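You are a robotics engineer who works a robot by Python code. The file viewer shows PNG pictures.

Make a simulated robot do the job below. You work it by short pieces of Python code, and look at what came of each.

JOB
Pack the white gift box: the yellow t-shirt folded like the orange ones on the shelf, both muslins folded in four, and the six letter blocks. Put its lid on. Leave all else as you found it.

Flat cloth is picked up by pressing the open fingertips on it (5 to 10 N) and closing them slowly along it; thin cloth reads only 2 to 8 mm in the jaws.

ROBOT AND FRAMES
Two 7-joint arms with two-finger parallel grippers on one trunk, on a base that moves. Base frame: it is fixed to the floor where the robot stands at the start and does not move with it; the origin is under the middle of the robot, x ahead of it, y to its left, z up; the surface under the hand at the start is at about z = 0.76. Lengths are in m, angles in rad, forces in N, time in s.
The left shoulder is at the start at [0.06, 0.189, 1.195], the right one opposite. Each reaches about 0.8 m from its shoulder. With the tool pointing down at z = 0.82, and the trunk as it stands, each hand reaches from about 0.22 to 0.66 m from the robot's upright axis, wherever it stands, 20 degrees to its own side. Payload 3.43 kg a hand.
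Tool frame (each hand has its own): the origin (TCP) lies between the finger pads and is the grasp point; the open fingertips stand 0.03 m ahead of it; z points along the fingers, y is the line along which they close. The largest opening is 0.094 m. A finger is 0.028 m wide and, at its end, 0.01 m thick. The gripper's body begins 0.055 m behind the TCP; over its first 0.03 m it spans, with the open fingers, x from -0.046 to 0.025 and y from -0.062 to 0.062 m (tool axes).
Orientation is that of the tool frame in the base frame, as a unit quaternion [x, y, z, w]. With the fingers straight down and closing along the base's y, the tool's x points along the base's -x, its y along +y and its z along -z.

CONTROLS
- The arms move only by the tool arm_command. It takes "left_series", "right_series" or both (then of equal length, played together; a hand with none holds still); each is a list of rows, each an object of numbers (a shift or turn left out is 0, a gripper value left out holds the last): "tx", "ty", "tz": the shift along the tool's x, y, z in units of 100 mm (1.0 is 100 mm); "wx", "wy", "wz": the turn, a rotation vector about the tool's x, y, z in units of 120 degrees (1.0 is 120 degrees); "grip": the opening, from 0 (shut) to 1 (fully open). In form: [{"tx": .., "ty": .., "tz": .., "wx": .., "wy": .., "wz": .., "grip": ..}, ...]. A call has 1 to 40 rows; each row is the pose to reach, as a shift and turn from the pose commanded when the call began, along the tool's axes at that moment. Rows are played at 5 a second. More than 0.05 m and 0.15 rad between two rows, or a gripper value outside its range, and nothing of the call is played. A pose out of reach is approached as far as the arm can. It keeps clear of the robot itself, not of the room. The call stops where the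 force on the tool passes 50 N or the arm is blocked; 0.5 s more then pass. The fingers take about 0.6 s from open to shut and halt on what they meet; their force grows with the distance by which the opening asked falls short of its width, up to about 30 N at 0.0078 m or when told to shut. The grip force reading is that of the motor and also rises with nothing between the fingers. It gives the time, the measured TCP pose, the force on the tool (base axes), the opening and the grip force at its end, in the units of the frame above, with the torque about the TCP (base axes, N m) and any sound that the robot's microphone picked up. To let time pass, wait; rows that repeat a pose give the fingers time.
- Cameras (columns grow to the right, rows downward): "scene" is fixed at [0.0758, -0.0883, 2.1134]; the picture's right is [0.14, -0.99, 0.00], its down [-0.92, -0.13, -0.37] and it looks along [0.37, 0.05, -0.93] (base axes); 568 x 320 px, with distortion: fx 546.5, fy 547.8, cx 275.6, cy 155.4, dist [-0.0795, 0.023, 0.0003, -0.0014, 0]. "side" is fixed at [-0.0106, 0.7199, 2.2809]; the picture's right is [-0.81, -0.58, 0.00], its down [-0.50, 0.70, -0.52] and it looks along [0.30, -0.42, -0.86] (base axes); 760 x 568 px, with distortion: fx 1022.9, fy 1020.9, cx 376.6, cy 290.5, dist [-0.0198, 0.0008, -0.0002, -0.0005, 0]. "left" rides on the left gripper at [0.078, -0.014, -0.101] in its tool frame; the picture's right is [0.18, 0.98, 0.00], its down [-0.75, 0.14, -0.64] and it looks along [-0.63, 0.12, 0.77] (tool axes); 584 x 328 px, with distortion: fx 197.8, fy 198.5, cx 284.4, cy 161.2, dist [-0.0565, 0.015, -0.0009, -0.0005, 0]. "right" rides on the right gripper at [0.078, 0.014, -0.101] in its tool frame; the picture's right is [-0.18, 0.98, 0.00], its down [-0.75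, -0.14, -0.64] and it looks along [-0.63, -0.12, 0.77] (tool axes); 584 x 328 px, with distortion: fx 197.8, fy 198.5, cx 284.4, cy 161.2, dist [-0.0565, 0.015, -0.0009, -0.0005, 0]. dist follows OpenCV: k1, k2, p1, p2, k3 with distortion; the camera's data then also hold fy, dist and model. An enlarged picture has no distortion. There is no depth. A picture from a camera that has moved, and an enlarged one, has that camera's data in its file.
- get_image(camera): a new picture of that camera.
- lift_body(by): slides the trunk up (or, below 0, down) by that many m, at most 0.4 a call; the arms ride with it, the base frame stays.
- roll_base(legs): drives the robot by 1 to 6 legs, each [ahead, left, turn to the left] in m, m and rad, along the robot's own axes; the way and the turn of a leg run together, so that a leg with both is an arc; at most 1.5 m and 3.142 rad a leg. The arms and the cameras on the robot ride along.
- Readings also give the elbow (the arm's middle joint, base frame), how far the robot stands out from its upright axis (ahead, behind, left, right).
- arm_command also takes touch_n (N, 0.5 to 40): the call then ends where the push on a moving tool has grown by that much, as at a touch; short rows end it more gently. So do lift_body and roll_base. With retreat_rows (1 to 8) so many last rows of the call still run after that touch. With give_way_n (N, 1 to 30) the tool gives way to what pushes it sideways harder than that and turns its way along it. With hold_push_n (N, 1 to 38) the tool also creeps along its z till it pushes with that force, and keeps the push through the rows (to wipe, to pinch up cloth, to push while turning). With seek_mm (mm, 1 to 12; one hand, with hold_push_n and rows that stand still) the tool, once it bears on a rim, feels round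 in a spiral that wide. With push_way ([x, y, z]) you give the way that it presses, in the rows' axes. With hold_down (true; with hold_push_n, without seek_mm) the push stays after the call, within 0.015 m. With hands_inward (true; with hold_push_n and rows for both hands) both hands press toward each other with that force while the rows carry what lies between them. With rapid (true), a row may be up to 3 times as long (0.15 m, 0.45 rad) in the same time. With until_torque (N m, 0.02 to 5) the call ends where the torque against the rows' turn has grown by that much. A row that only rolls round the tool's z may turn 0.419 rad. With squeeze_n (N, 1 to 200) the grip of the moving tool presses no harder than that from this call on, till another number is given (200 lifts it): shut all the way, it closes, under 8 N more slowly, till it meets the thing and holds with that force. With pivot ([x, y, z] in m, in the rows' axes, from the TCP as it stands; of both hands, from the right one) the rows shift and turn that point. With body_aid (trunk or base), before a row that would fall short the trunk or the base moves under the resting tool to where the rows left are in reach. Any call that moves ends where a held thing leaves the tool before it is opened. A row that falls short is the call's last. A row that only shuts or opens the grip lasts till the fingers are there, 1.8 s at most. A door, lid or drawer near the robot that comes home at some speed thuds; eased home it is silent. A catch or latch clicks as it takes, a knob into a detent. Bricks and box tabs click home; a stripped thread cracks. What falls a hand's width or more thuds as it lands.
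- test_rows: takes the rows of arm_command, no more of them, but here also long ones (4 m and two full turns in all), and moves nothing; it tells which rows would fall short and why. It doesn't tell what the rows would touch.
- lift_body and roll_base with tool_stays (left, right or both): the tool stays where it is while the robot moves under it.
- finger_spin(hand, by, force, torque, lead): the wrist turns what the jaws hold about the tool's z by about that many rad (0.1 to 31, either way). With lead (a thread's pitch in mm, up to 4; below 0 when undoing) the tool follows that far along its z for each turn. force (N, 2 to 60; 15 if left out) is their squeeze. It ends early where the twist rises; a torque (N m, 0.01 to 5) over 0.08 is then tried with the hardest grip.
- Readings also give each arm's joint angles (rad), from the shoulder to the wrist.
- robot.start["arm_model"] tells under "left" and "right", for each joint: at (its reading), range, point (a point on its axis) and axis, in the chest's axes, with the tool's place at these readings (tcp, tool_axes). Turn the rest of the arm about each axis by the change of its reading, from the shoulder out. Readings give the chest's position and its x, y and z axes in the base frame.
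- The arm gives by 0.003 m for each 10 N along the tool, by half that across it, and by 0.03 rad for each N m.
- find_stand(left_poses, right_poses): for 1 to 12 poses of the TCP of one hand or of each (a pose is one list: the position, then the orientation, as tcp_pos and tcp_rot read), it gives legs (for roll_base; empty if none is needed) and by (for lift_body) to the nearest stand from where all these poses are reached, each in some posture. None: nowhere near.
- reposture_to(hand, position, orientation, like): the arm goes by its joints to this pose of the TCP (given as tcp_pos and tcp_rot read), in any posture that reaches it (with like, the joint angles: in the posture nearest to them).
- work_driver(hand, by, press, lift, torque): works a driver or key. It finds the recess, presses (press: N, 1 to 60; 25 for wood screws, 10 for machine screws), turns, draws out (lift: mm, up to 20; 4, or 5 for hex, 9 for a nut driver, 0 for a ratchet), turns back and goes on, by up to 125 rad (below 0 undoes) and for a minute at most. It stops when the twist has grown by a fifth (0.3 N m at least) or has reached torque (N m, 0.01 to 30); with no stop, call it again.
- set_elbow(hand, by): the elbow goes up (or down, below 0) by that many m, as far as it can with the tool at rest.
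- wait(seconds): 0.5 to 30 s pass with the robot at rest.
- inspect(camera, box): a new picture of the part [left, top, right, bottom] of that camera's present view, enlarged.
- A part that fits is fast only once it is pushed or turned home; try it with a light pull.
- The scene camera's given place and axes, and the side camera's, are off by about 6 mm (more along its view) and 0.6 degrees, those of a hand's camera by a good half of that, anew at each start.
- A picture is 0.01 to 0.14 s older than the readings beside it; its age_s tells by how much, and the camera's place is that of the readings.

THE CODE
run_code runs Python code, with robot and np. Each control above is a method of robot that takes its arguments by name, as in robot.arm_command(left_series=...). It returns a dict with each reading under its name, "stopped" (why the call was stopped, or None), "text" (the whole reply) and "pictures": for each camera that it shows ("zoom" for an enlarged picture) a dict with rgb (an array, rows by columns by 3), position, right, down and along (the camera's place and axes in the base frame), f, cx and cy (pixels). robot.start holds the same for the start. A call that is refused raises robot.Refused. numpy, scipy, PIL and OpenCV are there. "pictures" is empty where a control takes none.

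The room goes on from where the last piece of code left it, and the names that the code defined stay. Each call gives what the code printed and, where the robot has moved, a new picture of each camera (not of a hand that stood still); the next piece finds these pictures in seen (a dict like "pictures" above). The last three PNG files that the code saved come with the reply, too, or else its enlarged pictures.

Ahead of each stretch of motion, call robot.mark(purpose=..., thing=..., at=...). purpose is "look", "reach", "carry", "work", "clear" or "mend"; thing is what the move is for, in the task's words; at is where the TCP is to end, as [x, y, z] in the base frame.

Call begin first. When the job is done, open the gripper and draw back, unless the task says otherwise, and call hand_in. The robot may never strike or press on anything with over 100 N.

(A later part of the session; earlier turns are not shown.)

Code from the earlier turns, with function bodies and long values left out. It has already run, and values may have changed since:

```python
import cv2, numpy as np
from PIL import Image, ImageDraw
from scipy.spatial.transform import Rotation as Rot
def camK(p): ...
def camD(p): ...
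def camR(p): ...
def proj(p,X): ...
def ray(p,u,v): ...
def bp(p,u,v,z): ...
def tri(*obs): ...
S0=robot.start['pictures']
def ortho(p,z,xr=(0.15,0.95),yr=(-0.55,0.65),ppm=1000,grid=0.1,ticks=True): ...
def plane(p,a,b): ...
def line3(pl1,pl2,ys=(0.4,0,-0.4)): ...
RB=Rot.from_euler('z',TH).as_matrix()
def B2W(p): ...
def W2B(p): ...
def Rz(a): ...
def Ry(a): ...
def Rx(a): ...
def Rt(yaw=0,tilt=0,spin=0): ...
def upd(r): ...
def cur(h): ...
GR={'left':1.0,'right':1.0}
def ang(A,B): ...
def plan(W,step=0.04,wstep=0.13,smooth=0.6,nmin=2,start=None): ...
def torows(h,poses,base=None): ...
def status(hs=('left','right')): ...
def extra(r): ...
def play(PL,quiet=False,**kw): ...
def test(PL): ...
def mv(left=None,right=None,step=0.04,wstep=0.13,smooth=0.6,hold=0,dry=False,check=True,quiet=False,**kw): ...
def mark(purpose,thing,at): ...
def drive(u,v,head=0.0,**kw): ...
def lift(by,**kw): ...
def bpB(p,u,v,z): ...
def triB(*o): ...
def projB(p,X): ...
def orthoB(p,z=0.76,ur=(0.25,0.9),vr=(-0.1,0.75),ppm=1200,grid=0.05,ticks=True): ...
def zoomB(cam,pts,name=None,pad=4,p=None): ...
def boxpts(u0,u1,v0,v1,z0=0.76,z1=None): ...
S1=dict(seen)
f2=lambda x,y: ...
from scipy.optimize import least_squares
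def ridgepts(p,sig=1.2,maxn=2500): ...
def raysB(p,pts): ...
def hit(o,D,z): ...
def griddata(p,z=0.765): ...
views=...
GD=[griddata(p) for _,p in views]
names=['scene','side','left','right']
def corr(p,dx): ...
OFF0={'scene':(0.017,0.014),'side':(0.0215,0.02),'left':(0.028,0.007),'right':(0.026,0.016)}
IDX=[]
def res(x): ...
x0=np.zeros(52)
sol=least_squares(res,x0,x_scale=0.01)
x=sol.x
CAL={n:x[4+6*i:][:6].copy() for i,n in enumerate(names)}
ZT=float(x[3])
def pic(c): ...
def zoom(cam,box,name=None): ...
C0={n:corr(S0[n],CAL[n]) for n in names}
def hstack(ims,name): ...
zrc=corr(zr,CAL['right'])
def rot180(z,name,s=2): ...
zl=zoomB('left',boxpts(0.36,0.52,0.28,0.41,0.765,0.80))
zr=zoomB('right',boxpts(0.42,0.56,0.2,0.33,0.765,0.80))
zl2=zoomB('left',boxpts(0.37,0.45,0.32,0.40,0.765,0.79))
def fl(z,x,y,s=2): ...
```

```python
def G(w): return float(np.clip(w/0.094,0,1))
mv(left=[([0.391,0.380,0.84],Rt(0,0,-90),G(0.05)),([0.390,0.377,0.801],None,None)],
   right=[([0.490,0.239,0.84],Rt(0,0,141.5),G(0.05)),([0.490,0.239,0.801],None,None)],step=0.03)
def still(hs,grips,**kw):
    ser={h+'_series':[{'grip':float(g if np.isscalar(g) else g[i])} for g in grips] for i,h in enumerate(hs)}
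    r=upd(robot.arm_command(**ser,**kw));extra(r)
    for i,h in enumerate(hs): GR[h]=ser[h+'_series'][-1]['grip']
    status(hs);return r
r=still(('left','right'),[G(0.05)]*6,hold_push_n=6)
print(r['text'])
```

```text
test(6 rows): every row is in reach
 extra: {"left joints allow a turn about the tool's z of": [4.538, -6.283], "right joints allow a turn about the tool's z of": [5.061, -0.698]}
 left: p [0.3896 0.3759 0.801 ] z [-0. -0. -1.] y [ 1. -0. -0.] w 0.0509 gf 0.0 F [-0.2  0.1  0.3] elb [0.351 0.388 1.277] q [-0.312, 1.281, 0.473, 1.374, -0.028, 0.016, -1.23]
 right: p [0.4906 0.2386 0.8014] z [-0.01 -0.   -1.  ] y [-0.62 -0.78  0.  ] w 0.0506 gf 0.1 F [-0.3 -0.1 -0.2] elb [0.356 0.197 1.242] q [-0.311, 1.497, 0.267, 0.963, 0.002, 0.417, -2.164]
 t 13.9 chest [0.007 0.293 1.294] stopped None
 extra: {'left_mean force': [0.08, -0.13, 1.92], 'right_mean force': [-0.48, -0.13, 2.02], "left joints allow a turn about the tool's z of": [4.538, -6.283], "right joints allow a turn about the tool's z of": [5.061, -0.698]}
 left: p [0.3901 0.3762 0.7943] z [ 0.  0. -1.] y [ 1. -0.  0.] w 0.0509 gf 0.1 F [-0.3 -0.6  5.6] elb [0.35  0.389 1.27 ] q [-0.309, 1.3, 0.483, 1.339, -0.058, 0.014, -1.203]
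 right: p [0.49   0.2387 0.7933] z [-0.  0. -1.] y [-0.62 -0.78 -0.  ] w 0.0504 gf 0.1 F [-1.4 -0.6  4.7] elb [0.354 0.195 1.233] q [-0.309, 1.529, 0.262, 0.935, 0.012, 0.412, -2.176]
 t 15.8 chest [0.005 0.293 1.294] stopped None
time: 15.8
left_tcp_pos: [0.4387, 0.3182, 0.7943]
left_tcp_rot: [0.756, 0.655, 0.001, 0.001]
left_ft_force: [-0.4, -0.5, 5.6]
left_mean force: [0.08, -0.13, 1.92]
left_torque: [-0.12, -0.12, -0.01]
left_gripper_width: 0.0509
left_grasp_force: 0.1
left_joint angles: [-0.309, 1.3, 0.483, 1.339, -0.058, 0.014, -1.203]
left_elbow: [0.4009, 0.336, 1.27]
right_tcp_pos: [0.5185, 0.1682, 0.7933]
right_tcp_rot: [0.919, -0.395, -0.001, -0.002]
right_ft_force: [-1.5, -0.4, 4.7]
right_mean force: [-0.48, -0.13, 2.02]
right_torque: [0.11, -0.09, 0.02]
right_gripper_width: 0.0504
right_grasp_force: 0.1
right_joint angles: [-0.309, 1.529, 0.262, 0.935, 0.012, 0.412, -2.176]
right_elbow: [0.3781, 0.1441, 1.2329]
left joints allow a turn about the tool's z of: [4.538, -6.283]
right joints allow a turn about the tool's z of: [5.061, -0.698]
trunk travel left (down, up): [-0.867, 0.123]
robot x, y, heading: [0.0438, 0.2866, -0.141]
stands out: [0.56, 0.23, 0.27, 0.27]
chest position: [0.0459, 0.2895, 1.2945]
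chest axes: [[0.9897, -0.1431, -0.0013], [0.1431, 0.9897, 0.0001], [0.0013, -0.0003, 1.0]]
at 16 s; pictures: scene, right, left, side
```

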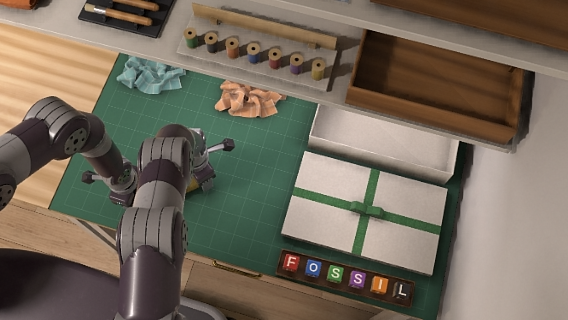

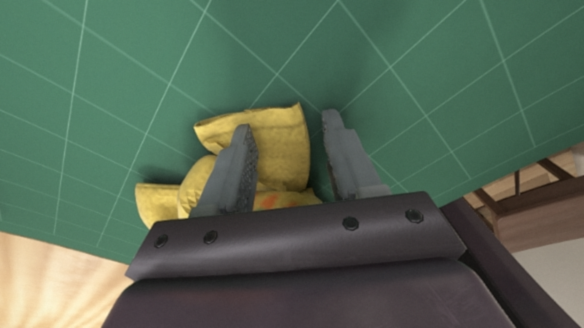

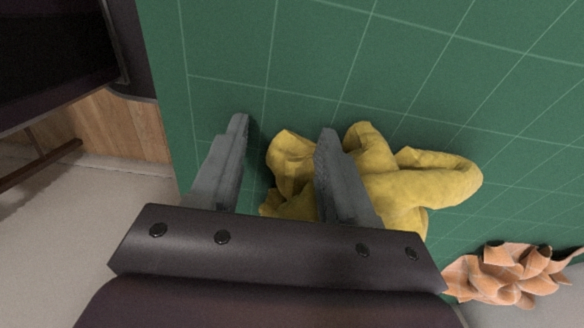

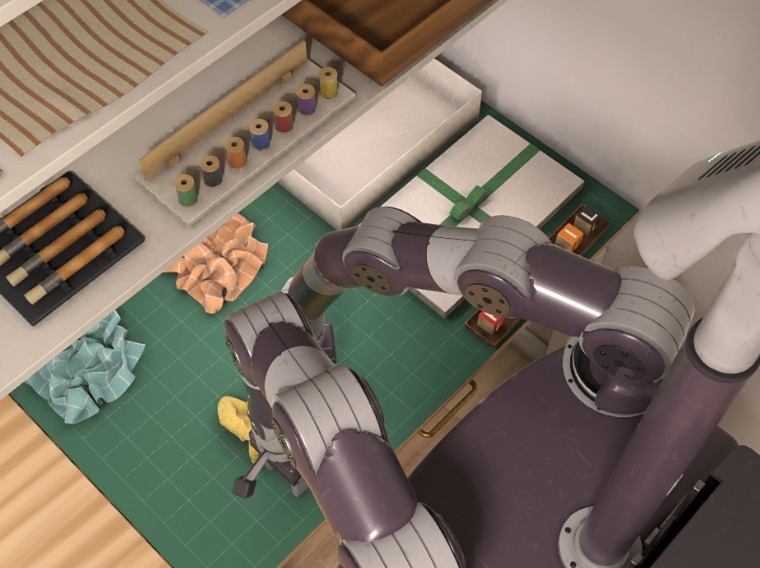

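```python
r=still(('left','right'),list(np.linspace(G(0.05),0,8)[1:])+[0,0],hold_push_n=6)
def tipzoom(h,name=None,box=(190,60,390,215)):
    z=zoom(h,box)
    if name: rot180(z,name,1)
    return z
def tips(hs=('left','right'),name='a.png',box=(190,60,390,215)):
    hstack([Image.fromarray(zoom(h,box)['rgb'][::-1,::-1]) for h in hs],name)
tips()
```

```text
extra: {'left_mean force': [1.61, -0.1, 5.55], 'right_mean force': [1.83, 1.56, 6.21], "left joints allow a turn about the tool's z of": [4.538, -6.283], "right joints allow a turn about the tool's z of": [5.061, -0.698]}
 left: p [0.3918 0.376  0.7939] z [ 0.   -0.01 -1.  ] y [ 1. -0.  0.] w 0.0029 gf 22.9 F [1.3 0.2 5.5] elb [0.349 0.389 1.269] q [-0.309, 1.286, 0.517, 1.309, 0.117, 0.024, -1.377]
 right: p [0.492  0.24   0.7932] z [ 0.    0.01 -1.  ] y [-0.62 -0.78 -0.01] w 0.0074 gf 3.8 F [1.7 2.1 6.3] elb [0.355 0.195 1.233] q [-0.307, 1.529, 0.262, 0.935, 0.017, 0.408, -2.18]
 t 23.2 chest [0.006 0.293 1.295] stopped None
at 23 s; pictures: scene, right, left, side, a.png
```

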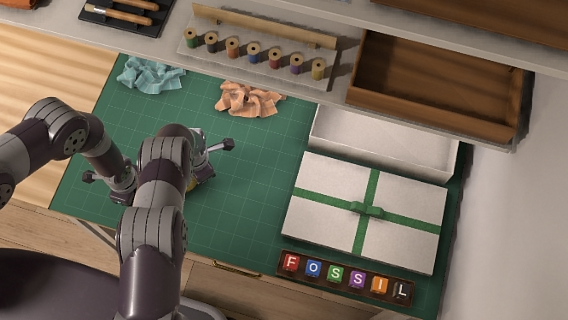

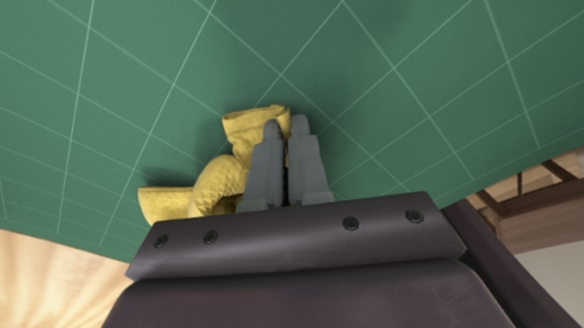

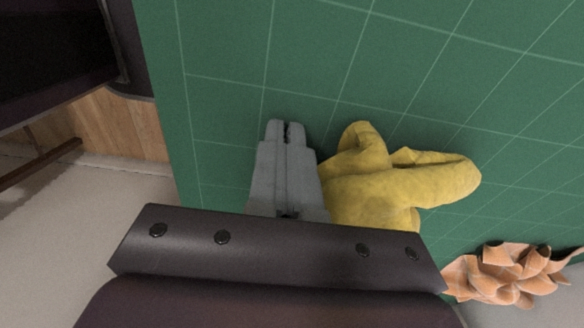

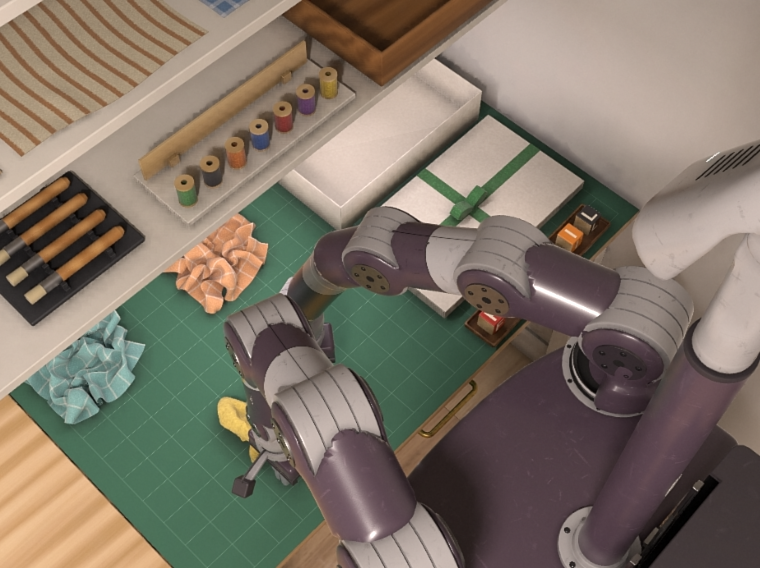

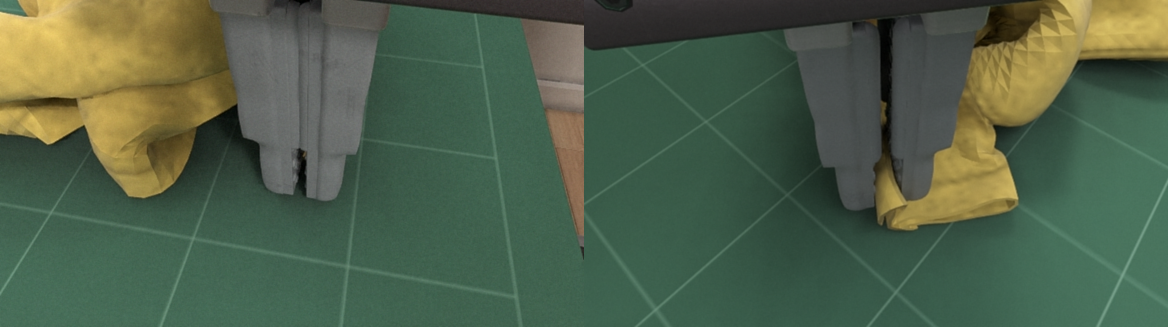

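```python
mark('work','yellow t-shirt',[0.42,0.13,1.15])
mv(left=[([0.392,0.376,0.80],None,0),([0.395,0.395,0.87],None,0)],
   right=[([0.492,0.240,0.80],None,0),([0.47,0.20,0.87],Rt(0,0,125),0)],step=0.02)
tips()
```

```text
test(6 rows): every row is in reach
 extra: {"left joints allow a turn about the tool's z of": [4.538, -6.283], "right joints allow a turn about the tool's z of": [4.887, -1.047]}
 left: p [0.3933 0.3953 0.8674] z [ 0.   -0.01 -1.  ] y [ 1. -0.  0.] w 0.0029 gf 22.7 F [-0.   0.1  0. ] elb [0.346 0.408 1.342] q [-0.251, 1.004, 0.586, 1.511, 0.096, 0.037, -1.414]
 right: p [0.4687 0.199  0.8683] z [-0.01 -0.   -1.  ] y [-0.82 -0.58  0.01] w 0.0036 gf 29.8 F [-0.3 -0.2 -0.3] elb [0.359 0.174 1.323] q [-0.236, 1.166, 0.401, 1.281, -0.003, 0.3, -1.951]
 t 24.9 chest [0.006 0.293 1.294] stopped None
at 25 s; pictures: scene, right, left, side, a.png
```

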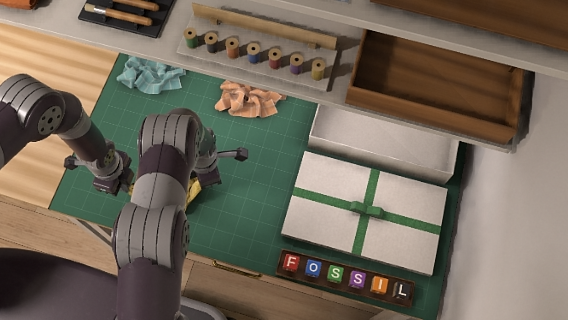

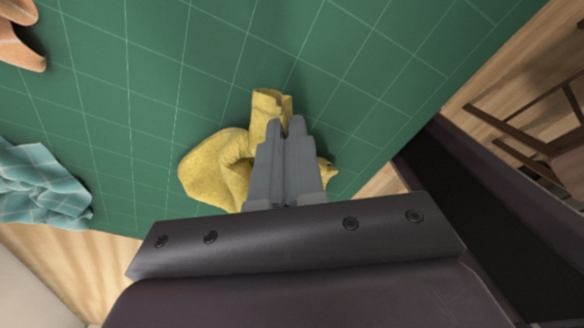

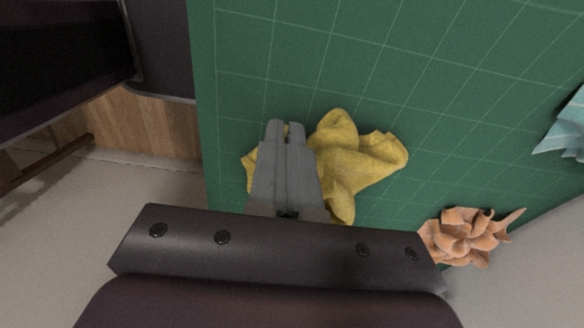

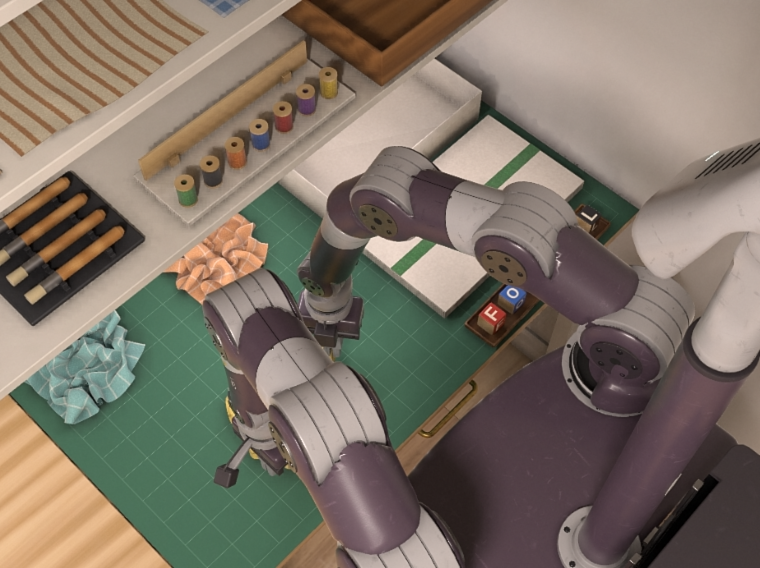

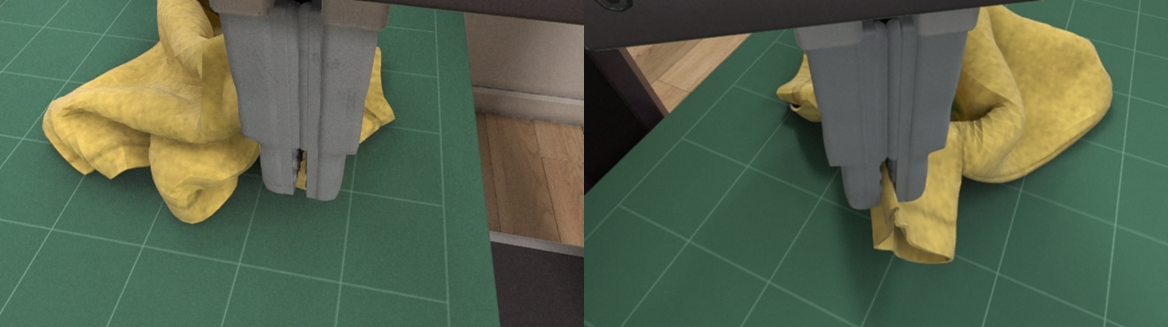

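```python
a=zoomB('scene',boxpts(0.33,0.48,0.28,0.45,0.77,0.88));b=zoomB('side',boxpts(0.33,0.48,0.30,0.45,0.77,0.88))
hstack([Image.fromarray(a['rgb']),Image.fromarray(b['rgb'])],'a.png')
tips(('left',),'b.png',(260,105,320,150))
```

```text
at 25 s; pictures: a.png, b.png
```

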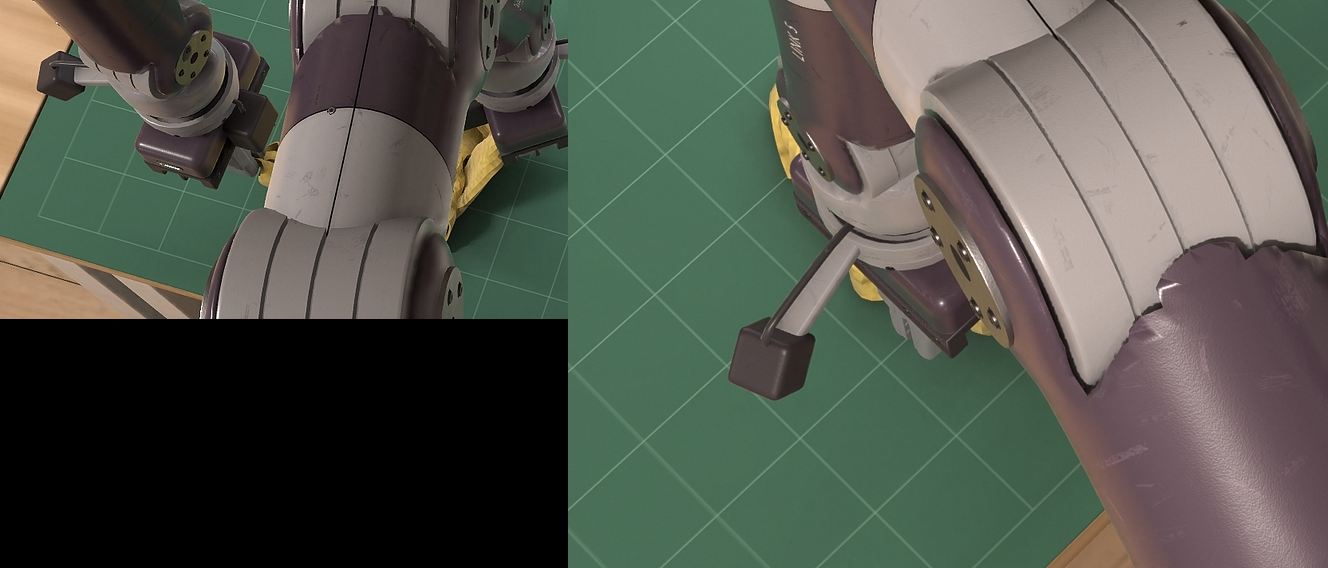

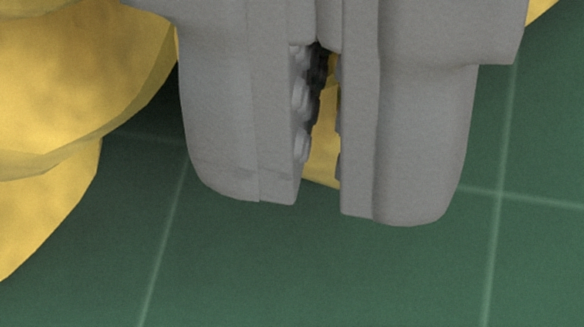

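```python
mv(left=[([0.40,0.445,1.02],None,0),([0.41,0.46,1.20],None,0)],
   right=[([0.42,0.165,1.02],Rt(0,0,95),0),([0.41,0.16,1.20],Rt(0,0,90),0)],step=0.04)
a=zoomB('scene',boxpts(0.33,0.5,0.1,0.5,0.77,1.2));b=zoomB('side',boxpts(0.33,0.5,0.1,0.5,0.77,1.2))
hstack([Image.fromarray(a['rgb']),Image.fromarray(b['rgb'])],'a.png')
```

```text
test(10 rows): every row is in reach
 extra: {"left joints allow a turn about the tool's z of": [1.396, -4.538], "right joints allow a turn about the tool's z of": [4.363, -1.571]}
 left: p [0.4099 0.4592 1.1998] z [ 0.   -0.01 -1.  ] y [ 1. -0.  0.] w 0.0029 gf 22.8 F [-0.4  0.   0. ] elb [0.198 0.473 1.58 ] q [-0.058, 0.197, 0.278, 1.916, 0.009, 0.749, -1.52]
 right: p [0.4086 0.161  1.2003] z [ 0.01 -0.   -1.  ] y [-1.    0.   -0.01] w 0.0036 gf 29.8 F [-0.3 -0.  -0.5] elb [0.196 0.127 1.578] q [-0.169, 0.185, 0.314, 1.878, -0.005, 0.756, -1.398]
 t 27.9 chest [0.005 0.293 1.298] stopped None
at 30 s; pictures: scene, right, left, side, a.png
```

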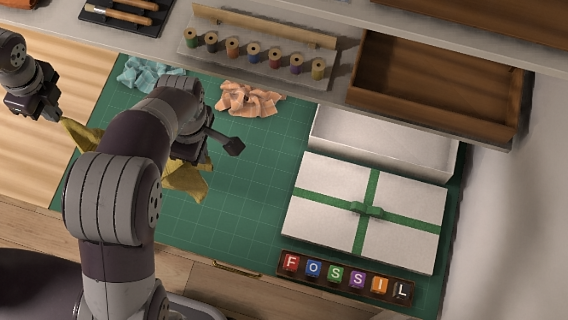

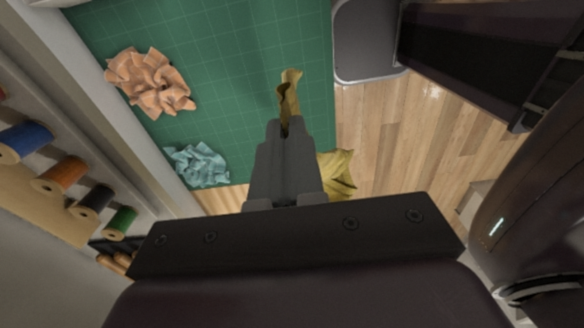

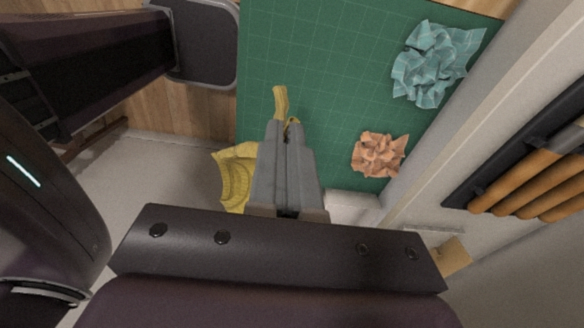

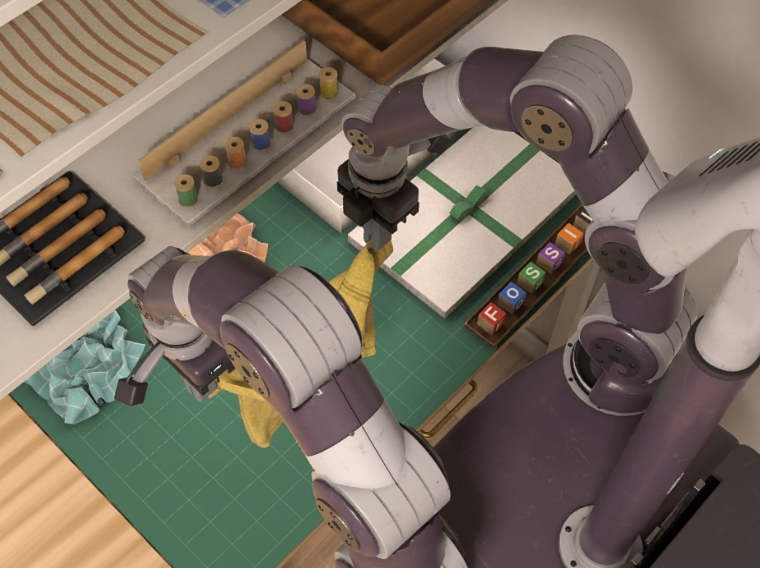

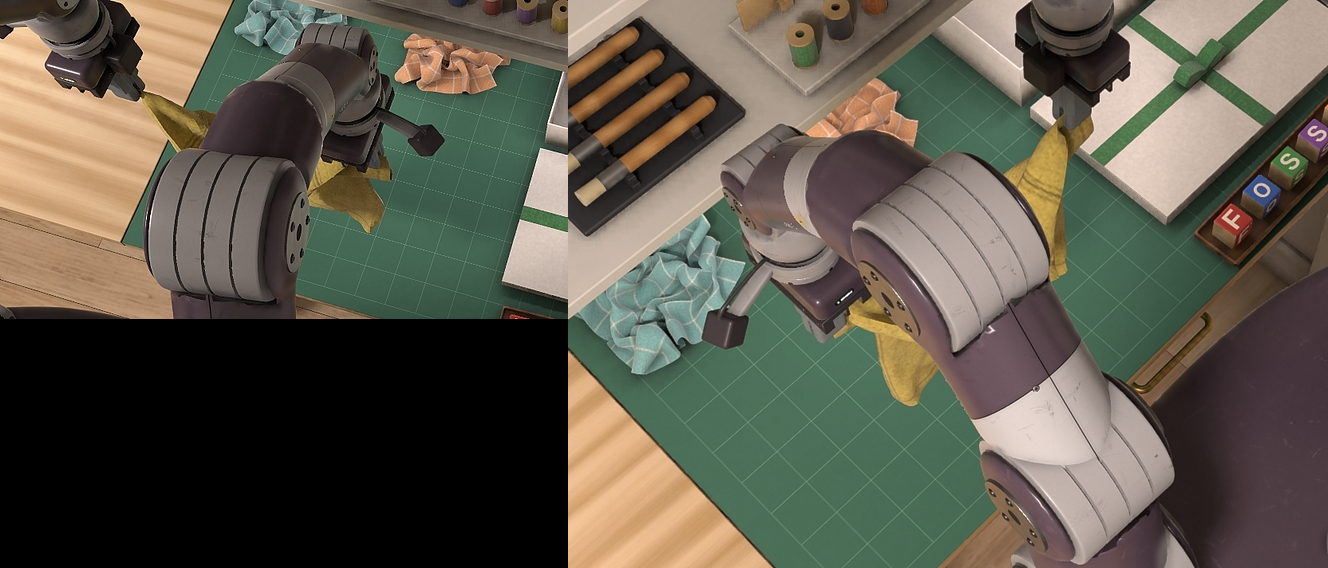

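```python
tips(box=(190,60,390,215))
a=zoom('side',[200,230,400,460],'b.png')
a=zoom('scene',[50,100,230,220],'c.png')
```

```text
at 30 s; pictures: a.png, b.png, c.png
```

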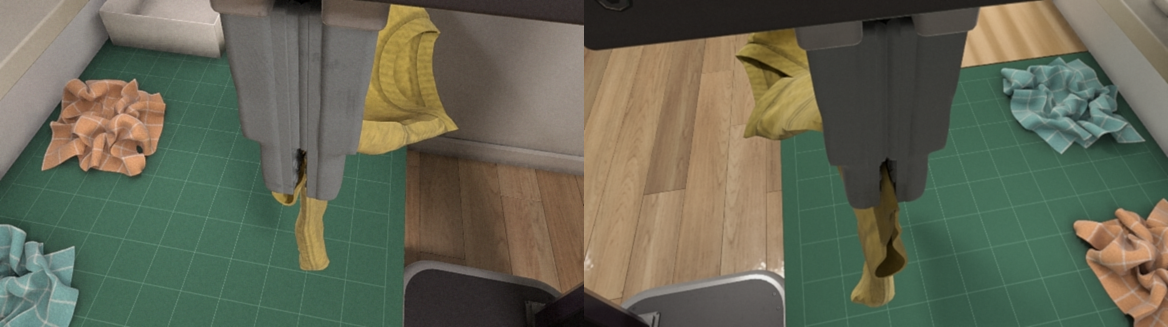

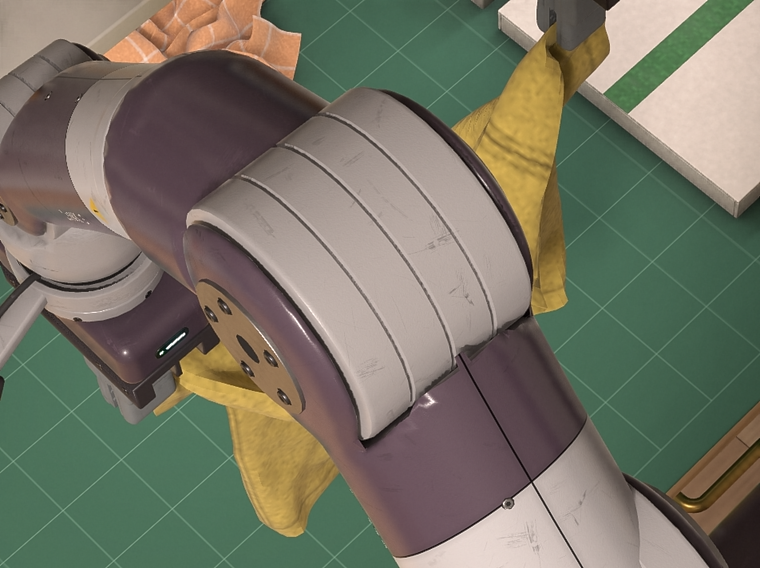

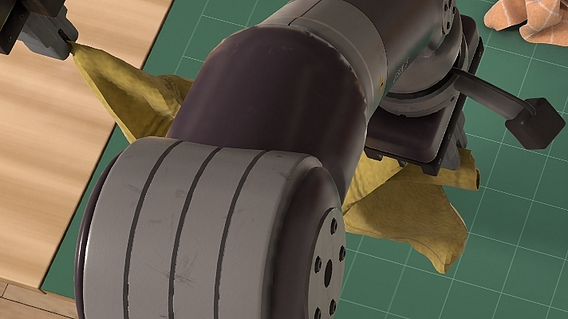

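```python
zs_=zoom('side',[200,230,400,460]);zc_=zoom('scene',[50,100,230,220])
tl=zoom('left',(190,60,390,215));tr=zoom('right',(190,60,390,215))
print('L hem',triB((zs_,295,535),fl(tl,313,268,1)))
print('R hem',triB((zs_,560,308),(zc_,445,272),fl(tr,870-584,303,1)))
print('collar L',triB(fl(tl,457,129,1),fl(tr,737-584,55,1)),'collar R',triB(fl(tl,440,32,1),fl(tr,743-584,135,1)))
mv(left=[([0.41,0.50,1.195],None,0)],right=[([0.41,0.12,1.195],None,0)],step=0.005,touch_n=1.5)
print(np.linalg.norm(cur('left')[0]-cur('right')[0]))
tips()
```

```text
L hem (array([0.4154, 0.3901, 0.8689]), [0.0021, 0.0021])
R hem (array([0.3958, 0.1874, 0.9047]), [0.0036, 0.0036, 0.0056])
collar L (array([0.324 , 0.3487, 1.0748]), [0.001, 0.001]) collar R (array([0.3349, 0.2573, 1.0859]), [0.0013, 0.0013])
 test(10 rows): every row is in reach
 extra: {"left joints allow a turn about the tool's z of": [1.396, -4.538], "right joints allow a turn about the tool's z of": [4.538, -1.396]}
 left: p [0.4097 0.4996 1.1959] z [ 0.   -0.01 -1.  ] y [ 1. -0.  0.] w 0.0029 gf 22.6 F [-0.1 -0.5  0.1] elb [0.2   0.49  1.579] q [0.059, 0.199, 0.286, 1.918, 0.009, 0.735, -1.637]
 right: p [0.4093 0.1202 1.1947] z [ 0. -0. -1.] y [-1.  0. -0.] w 0.0036 gf 29.8 F [-0.3  0.3 -0.4] elb [0.198 0.111 1.577] q [-0.052, 0.18, 0.328, 1.894, -0.005, 0.733, -1.517]
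 t 32.7 chest [0.005 0.293 1.298] stopped None
0.3793368028546663
at 33 s; pictures: scene, right, left, side, a.png
```

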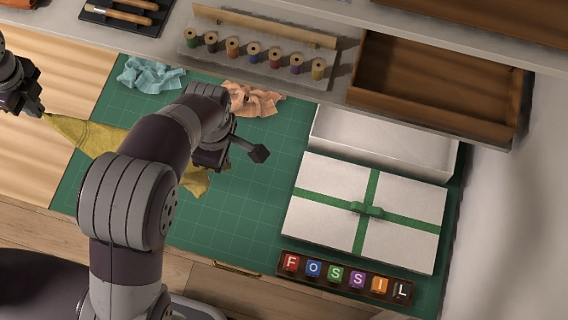

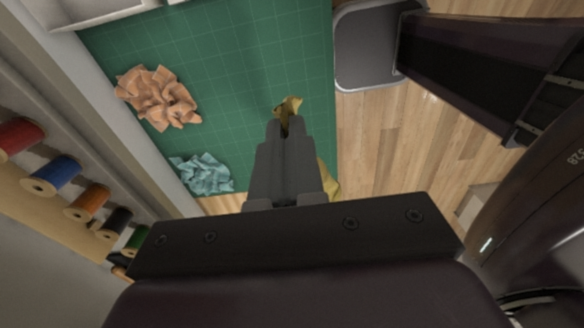

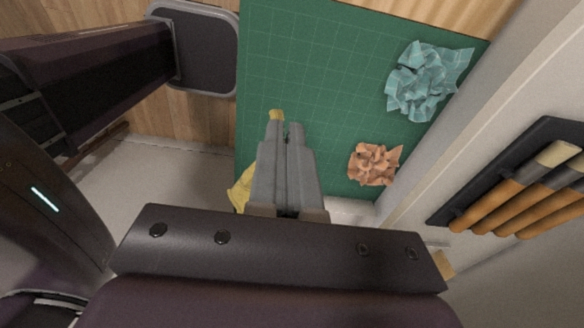

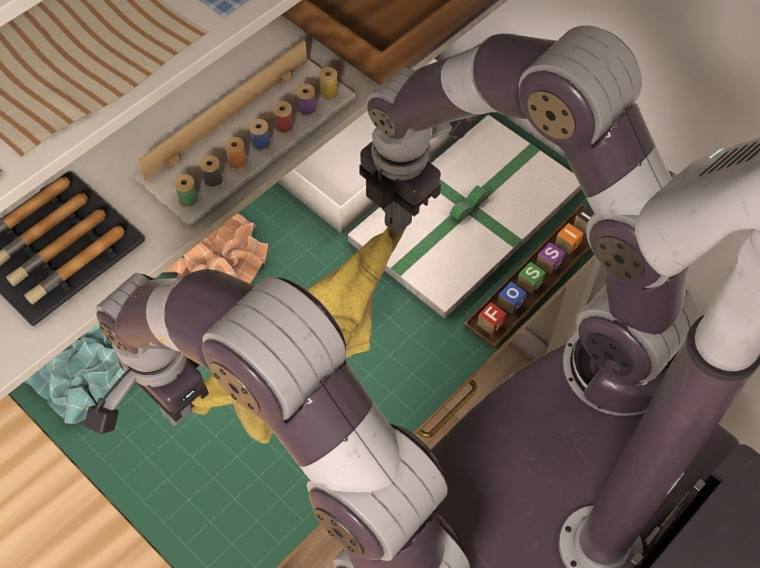

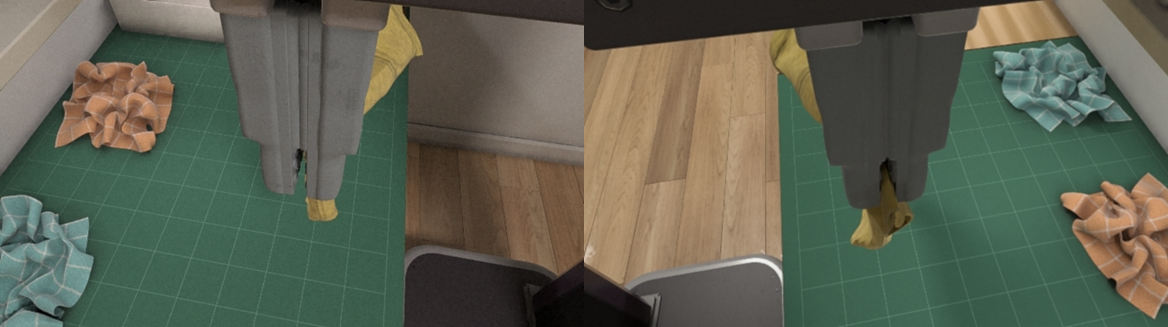

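```python
zs_=zoom('side',[200,230,400,460],'a.png')
tl=zoom('left',(190,60,390,215));tr=zoom('right',(190,60,390,215))
print('L hem',triB((pic('side'),265,443),fl(tl,322,219,1)))
print('R hem',triB((pic('side'),368,350),fl(tr,868-584,247,1)))
print('collar L',triB(fl(tl,422,55,1),fl(tr,771-584,33,1)))
mark('work','yellow t-shirt',[0.585,0.31,0.803])
lift(-0.11);status()
def layW(v,pts): return [([u,v+dv,z],None,0) for u,z,dv in pts]
pts=[(0.30,1.08,0),(0.275,1.035,0),(0.38,0.975,0),(0.50,0.87,0.001),(0.585,0.803,0.003)]
WL=layW(0.4995,[(u,z,-d) for u,z,d in pts]);WR=layW(0.1205,pts)
mv(left=WL,right=WR,step=0.025,dry=True)
```

```text
L hem (array([0.4119, 0.3917, 0.8959]), [0.0038, 0.0038])
R hem (array([0.4043, 0.1902, 0.9168]), [0.0044, 0.0044])
collar L (array([0.3512, 0.3236, 1.076 ]), [0.0013, 0.0013])
 left: p [0.4089 0.4998 1.0866] z [ 0.   -0.01 -1.  ] y [ 1. -0.  0.] w 0.0029 gf 22.9 F [ 0.1 -0.5 -0.2] elb [0.199 0.489 1.467] q [0.059, 0.187, 0.298, 1.909, 0.009, 0.745, -1.637]
 right: p [0.4099 0.12   1.0855] z [ 0.01 -0.   -1.  ] y [-1.    0.   -0.01] w 0.0036 gf 29.4 F [-0.4  0.8 -0.1] elb [0.199 0.111 1.466] q [-0.052, 0.188, 0.309, 1.899, -0.005, 0.74, -1.517]
 t 35.7 chest [0.005 0.293 1.187] stopped None
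 test(24 rows): every row is in reach
at 36 s; pictures: scene, right, left, side, a.png
```

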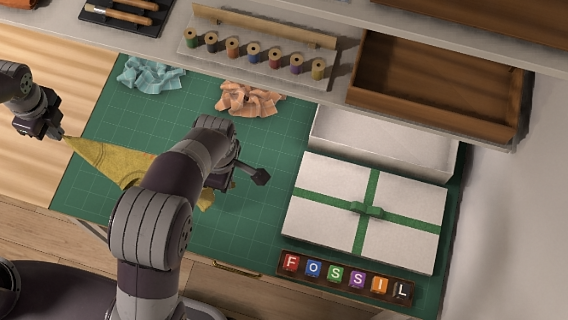

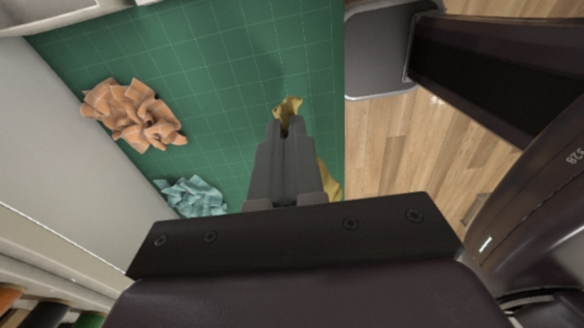

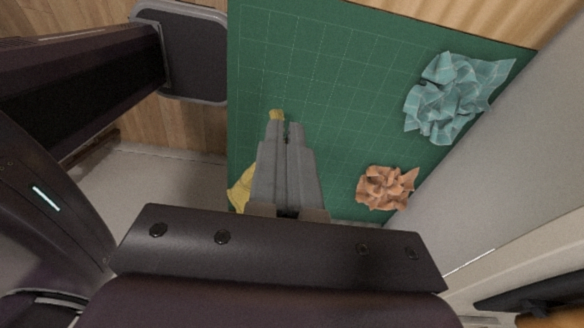

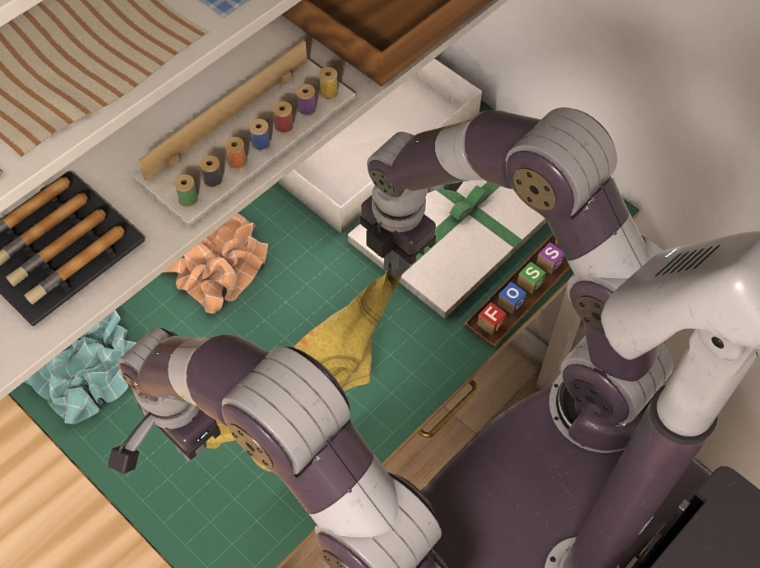

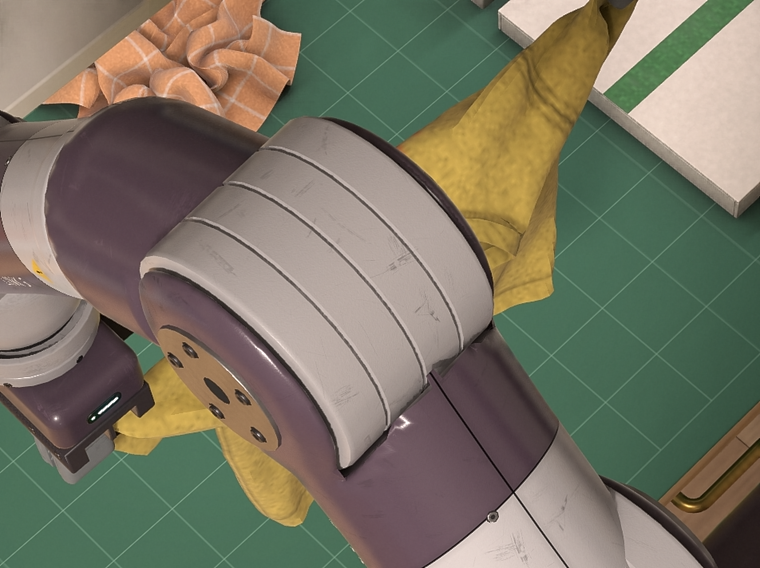

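```python
WL=[([0.30,0.49,1.09],None,0),([0.275,0.46,1.06],None,0),([0.38,0.455,0.99],None,0),([0.50,0.455,0.88],None,0),([0.575,0.46,0.815],None,0)]
WR=[([0.30,0.13,1.08],None,0),([0.275,0.16,1.04],None,0),([0.365,0.165,0.975],None,0),([0.475,0.165,0.87],None,0),([0.545,0.16,0.815],None,0)]
mv(left=WL,right=WR,step=0.025)
tips(box=(130,20,450,215))
```

```text
test(24 rows): every row is in reach
 extra: {"left joints allow a turn about the tool's z of": [1.396, -4.538], "right joints allow a turn about the tool's z of": [4.363, -1.571]}
 left: p [0.5764 0.4618 0.8142] z [ 0.   -0.01 -1.  ] y [ 1. -0.  0.] w 0.0029 gf 22.8 F [-0.1 -0.3 -0.2] elb [0.376 0.47  1.21 ] q [-0.033, 1.271, 0.239, 0.951, 0.009, 0.677, -1.545]
 right: p [0.5435 0.16   0.8136] z [ 0.01 -0.   -1.  ] y [-1.    0.   -0.01] w 0.0036 gf 30.0 F [-0.5 -0.2 -0.3] elb [0.367 0.14  1.23 ] q [-0.122, 1.154, 0.335, 1.089, -0.007, 0.555, -1.445]
 t 41.5 chest [0.007 0.293 1.187] stopped None
at 42 s; pictures: scene, right, left, side, a.png
```

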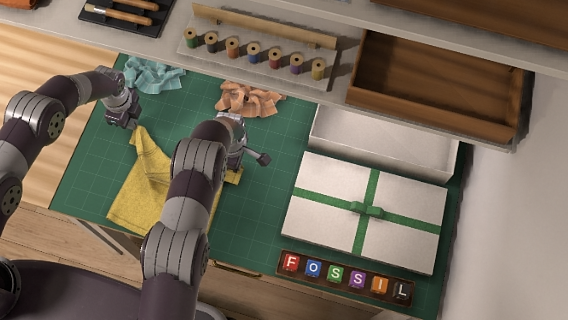

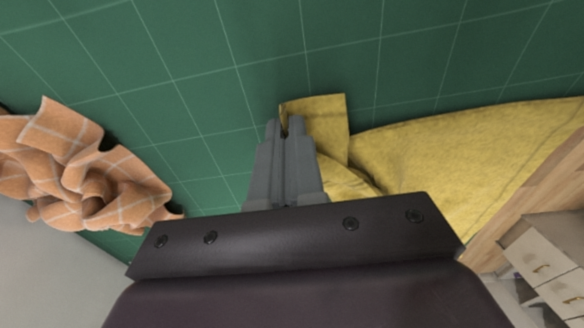

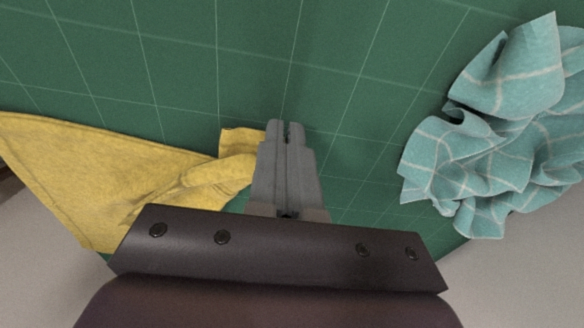

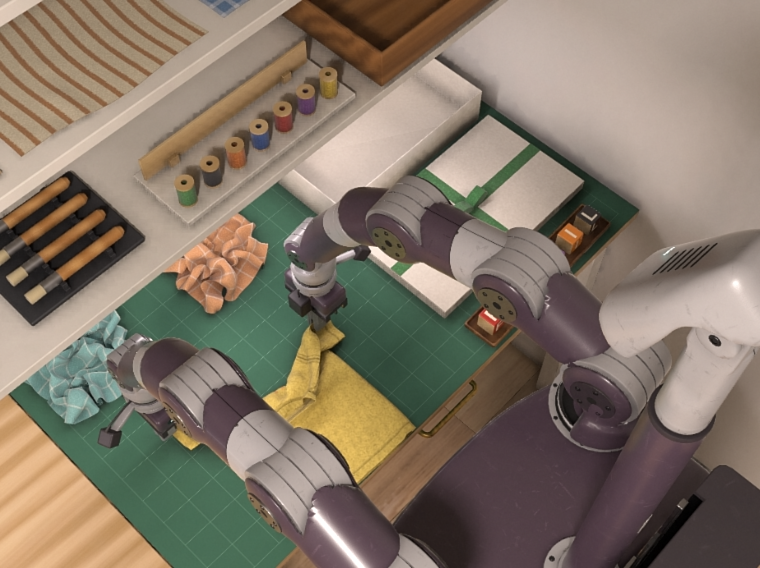

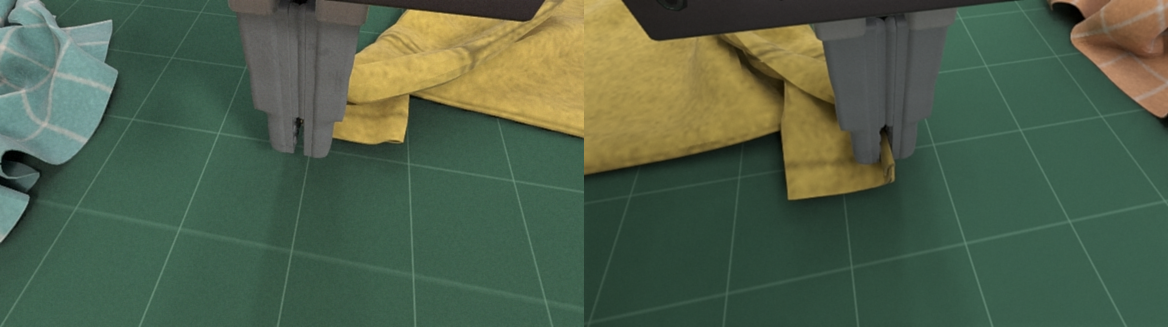

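```python
def maps(name='a.png',ur=(0.26,0.76),vr=(0.04,0.60),cams=('scene','side'),z=None,ppm=1400,grid=0.05,zmax=0.79):
    ims=[];out={}
    for c in cams:
        q=zoomB(c,boxpts(ur[0],ur[1],vr[0],vr[1],ZT,zmax)) if c in('scene','side') else pic(c)
        out[c]=q;ims.append(orthoB(q,ZT+0.004 if z is None else z,ur,vr,ppm,grid))
    hstack(ims,name);return out
M=maps()
```

```text
at 42 s; pictures: a.png
```

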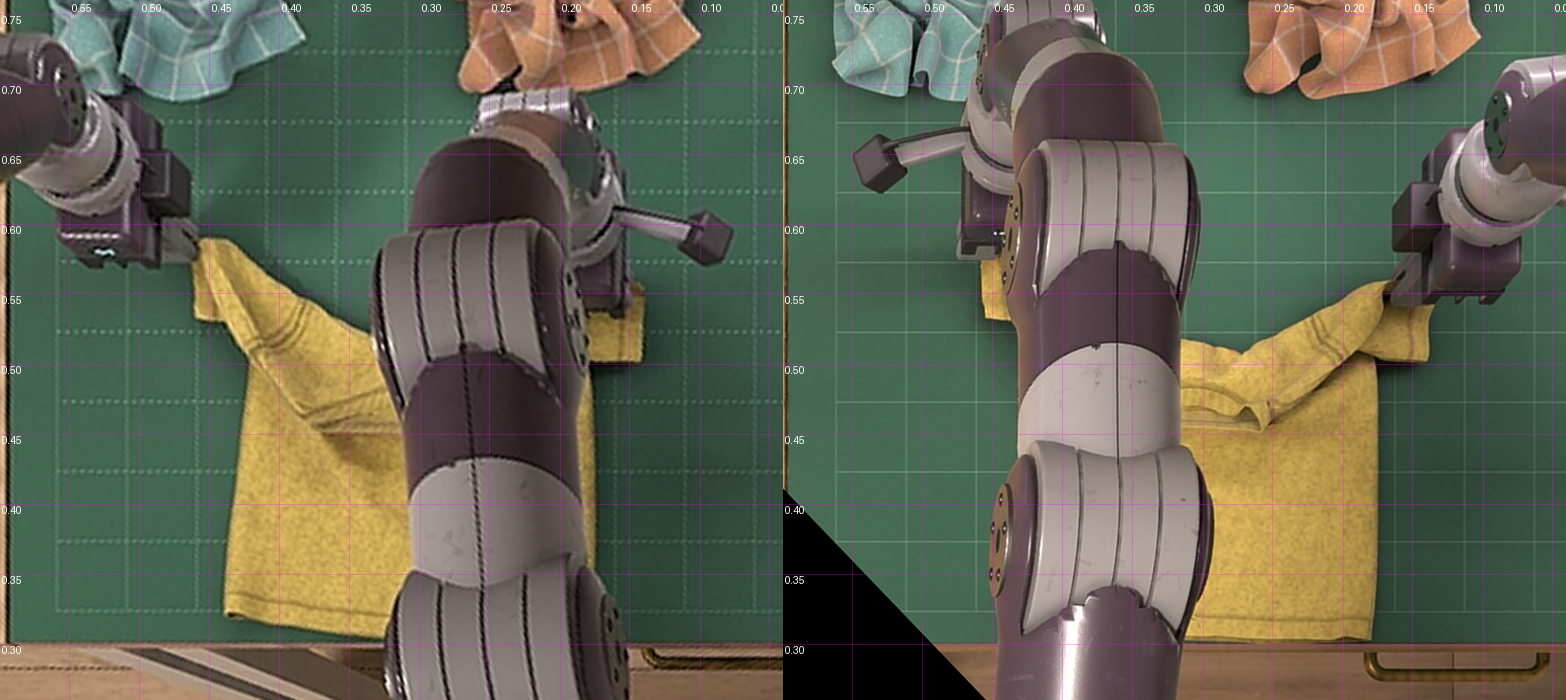

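```python
mv(left=[([0.54,0.488,0.802],None,0),([0.54,0.488,0.802],None,G(0.035)),([0.53,0.49,0.85],None,G(0.035)),([0.47,0.47,0.93],None,G(0.035))],
   right=[([0.52,0.14,0.802],None,0),([0.52,0.14,0.802],None,G(0.035)),([0.51,0.14,0.85],None,G(0.035)),([0.46,0.15,0.93],None,G(0.035))],step=0.02,smooth=0)
M=maps()
zl=zoomB('left',boxpts(0.40,0.58,0.2,0.5,0.765,0.80));rot180(zl,'b.png')
zr=zoomB('right',boxpts(0.40,0.58,0.12,0.42,0.765,0.80));rot180(zr,'c.png')
```

```text
test(12 rows): every row is in reach
 extra: {"left joints allow a turn about the tool's z of": [1.396, -4.538], "right joints allow a turn about the tool's z of": [4.363, -1.571]}
 left: p [0.4696 0.4684 0.93  ] z [ 0.  0. -1.] y [ 1. -0.  0.] w 0.035 gf 0.2 F [-0.1 -0.1  0. ] elb [0.312 0.473 1.361] q [-0.03, 0.618, 0.463, 1.587, -0.005, 0.471, -1.536]
 right: p [0.4603 0.1502 0.93  ] z [ 0.01 -0.   -1.  ] y [-1.    0.   -0.01] w 0.0346 gf 0.1 F [-0.3 -0.1 -0.3] elb [0.306 0.133 1.363] q [-0.12, 0.599, 0.48, 1.602, -0.007, 0.454, -1.447]
 t 44.5 chest [0.006 0.293 1.187] stopped None
at 44 s; pictures: scene, right, left, side, a.png, b.png, c.png
```

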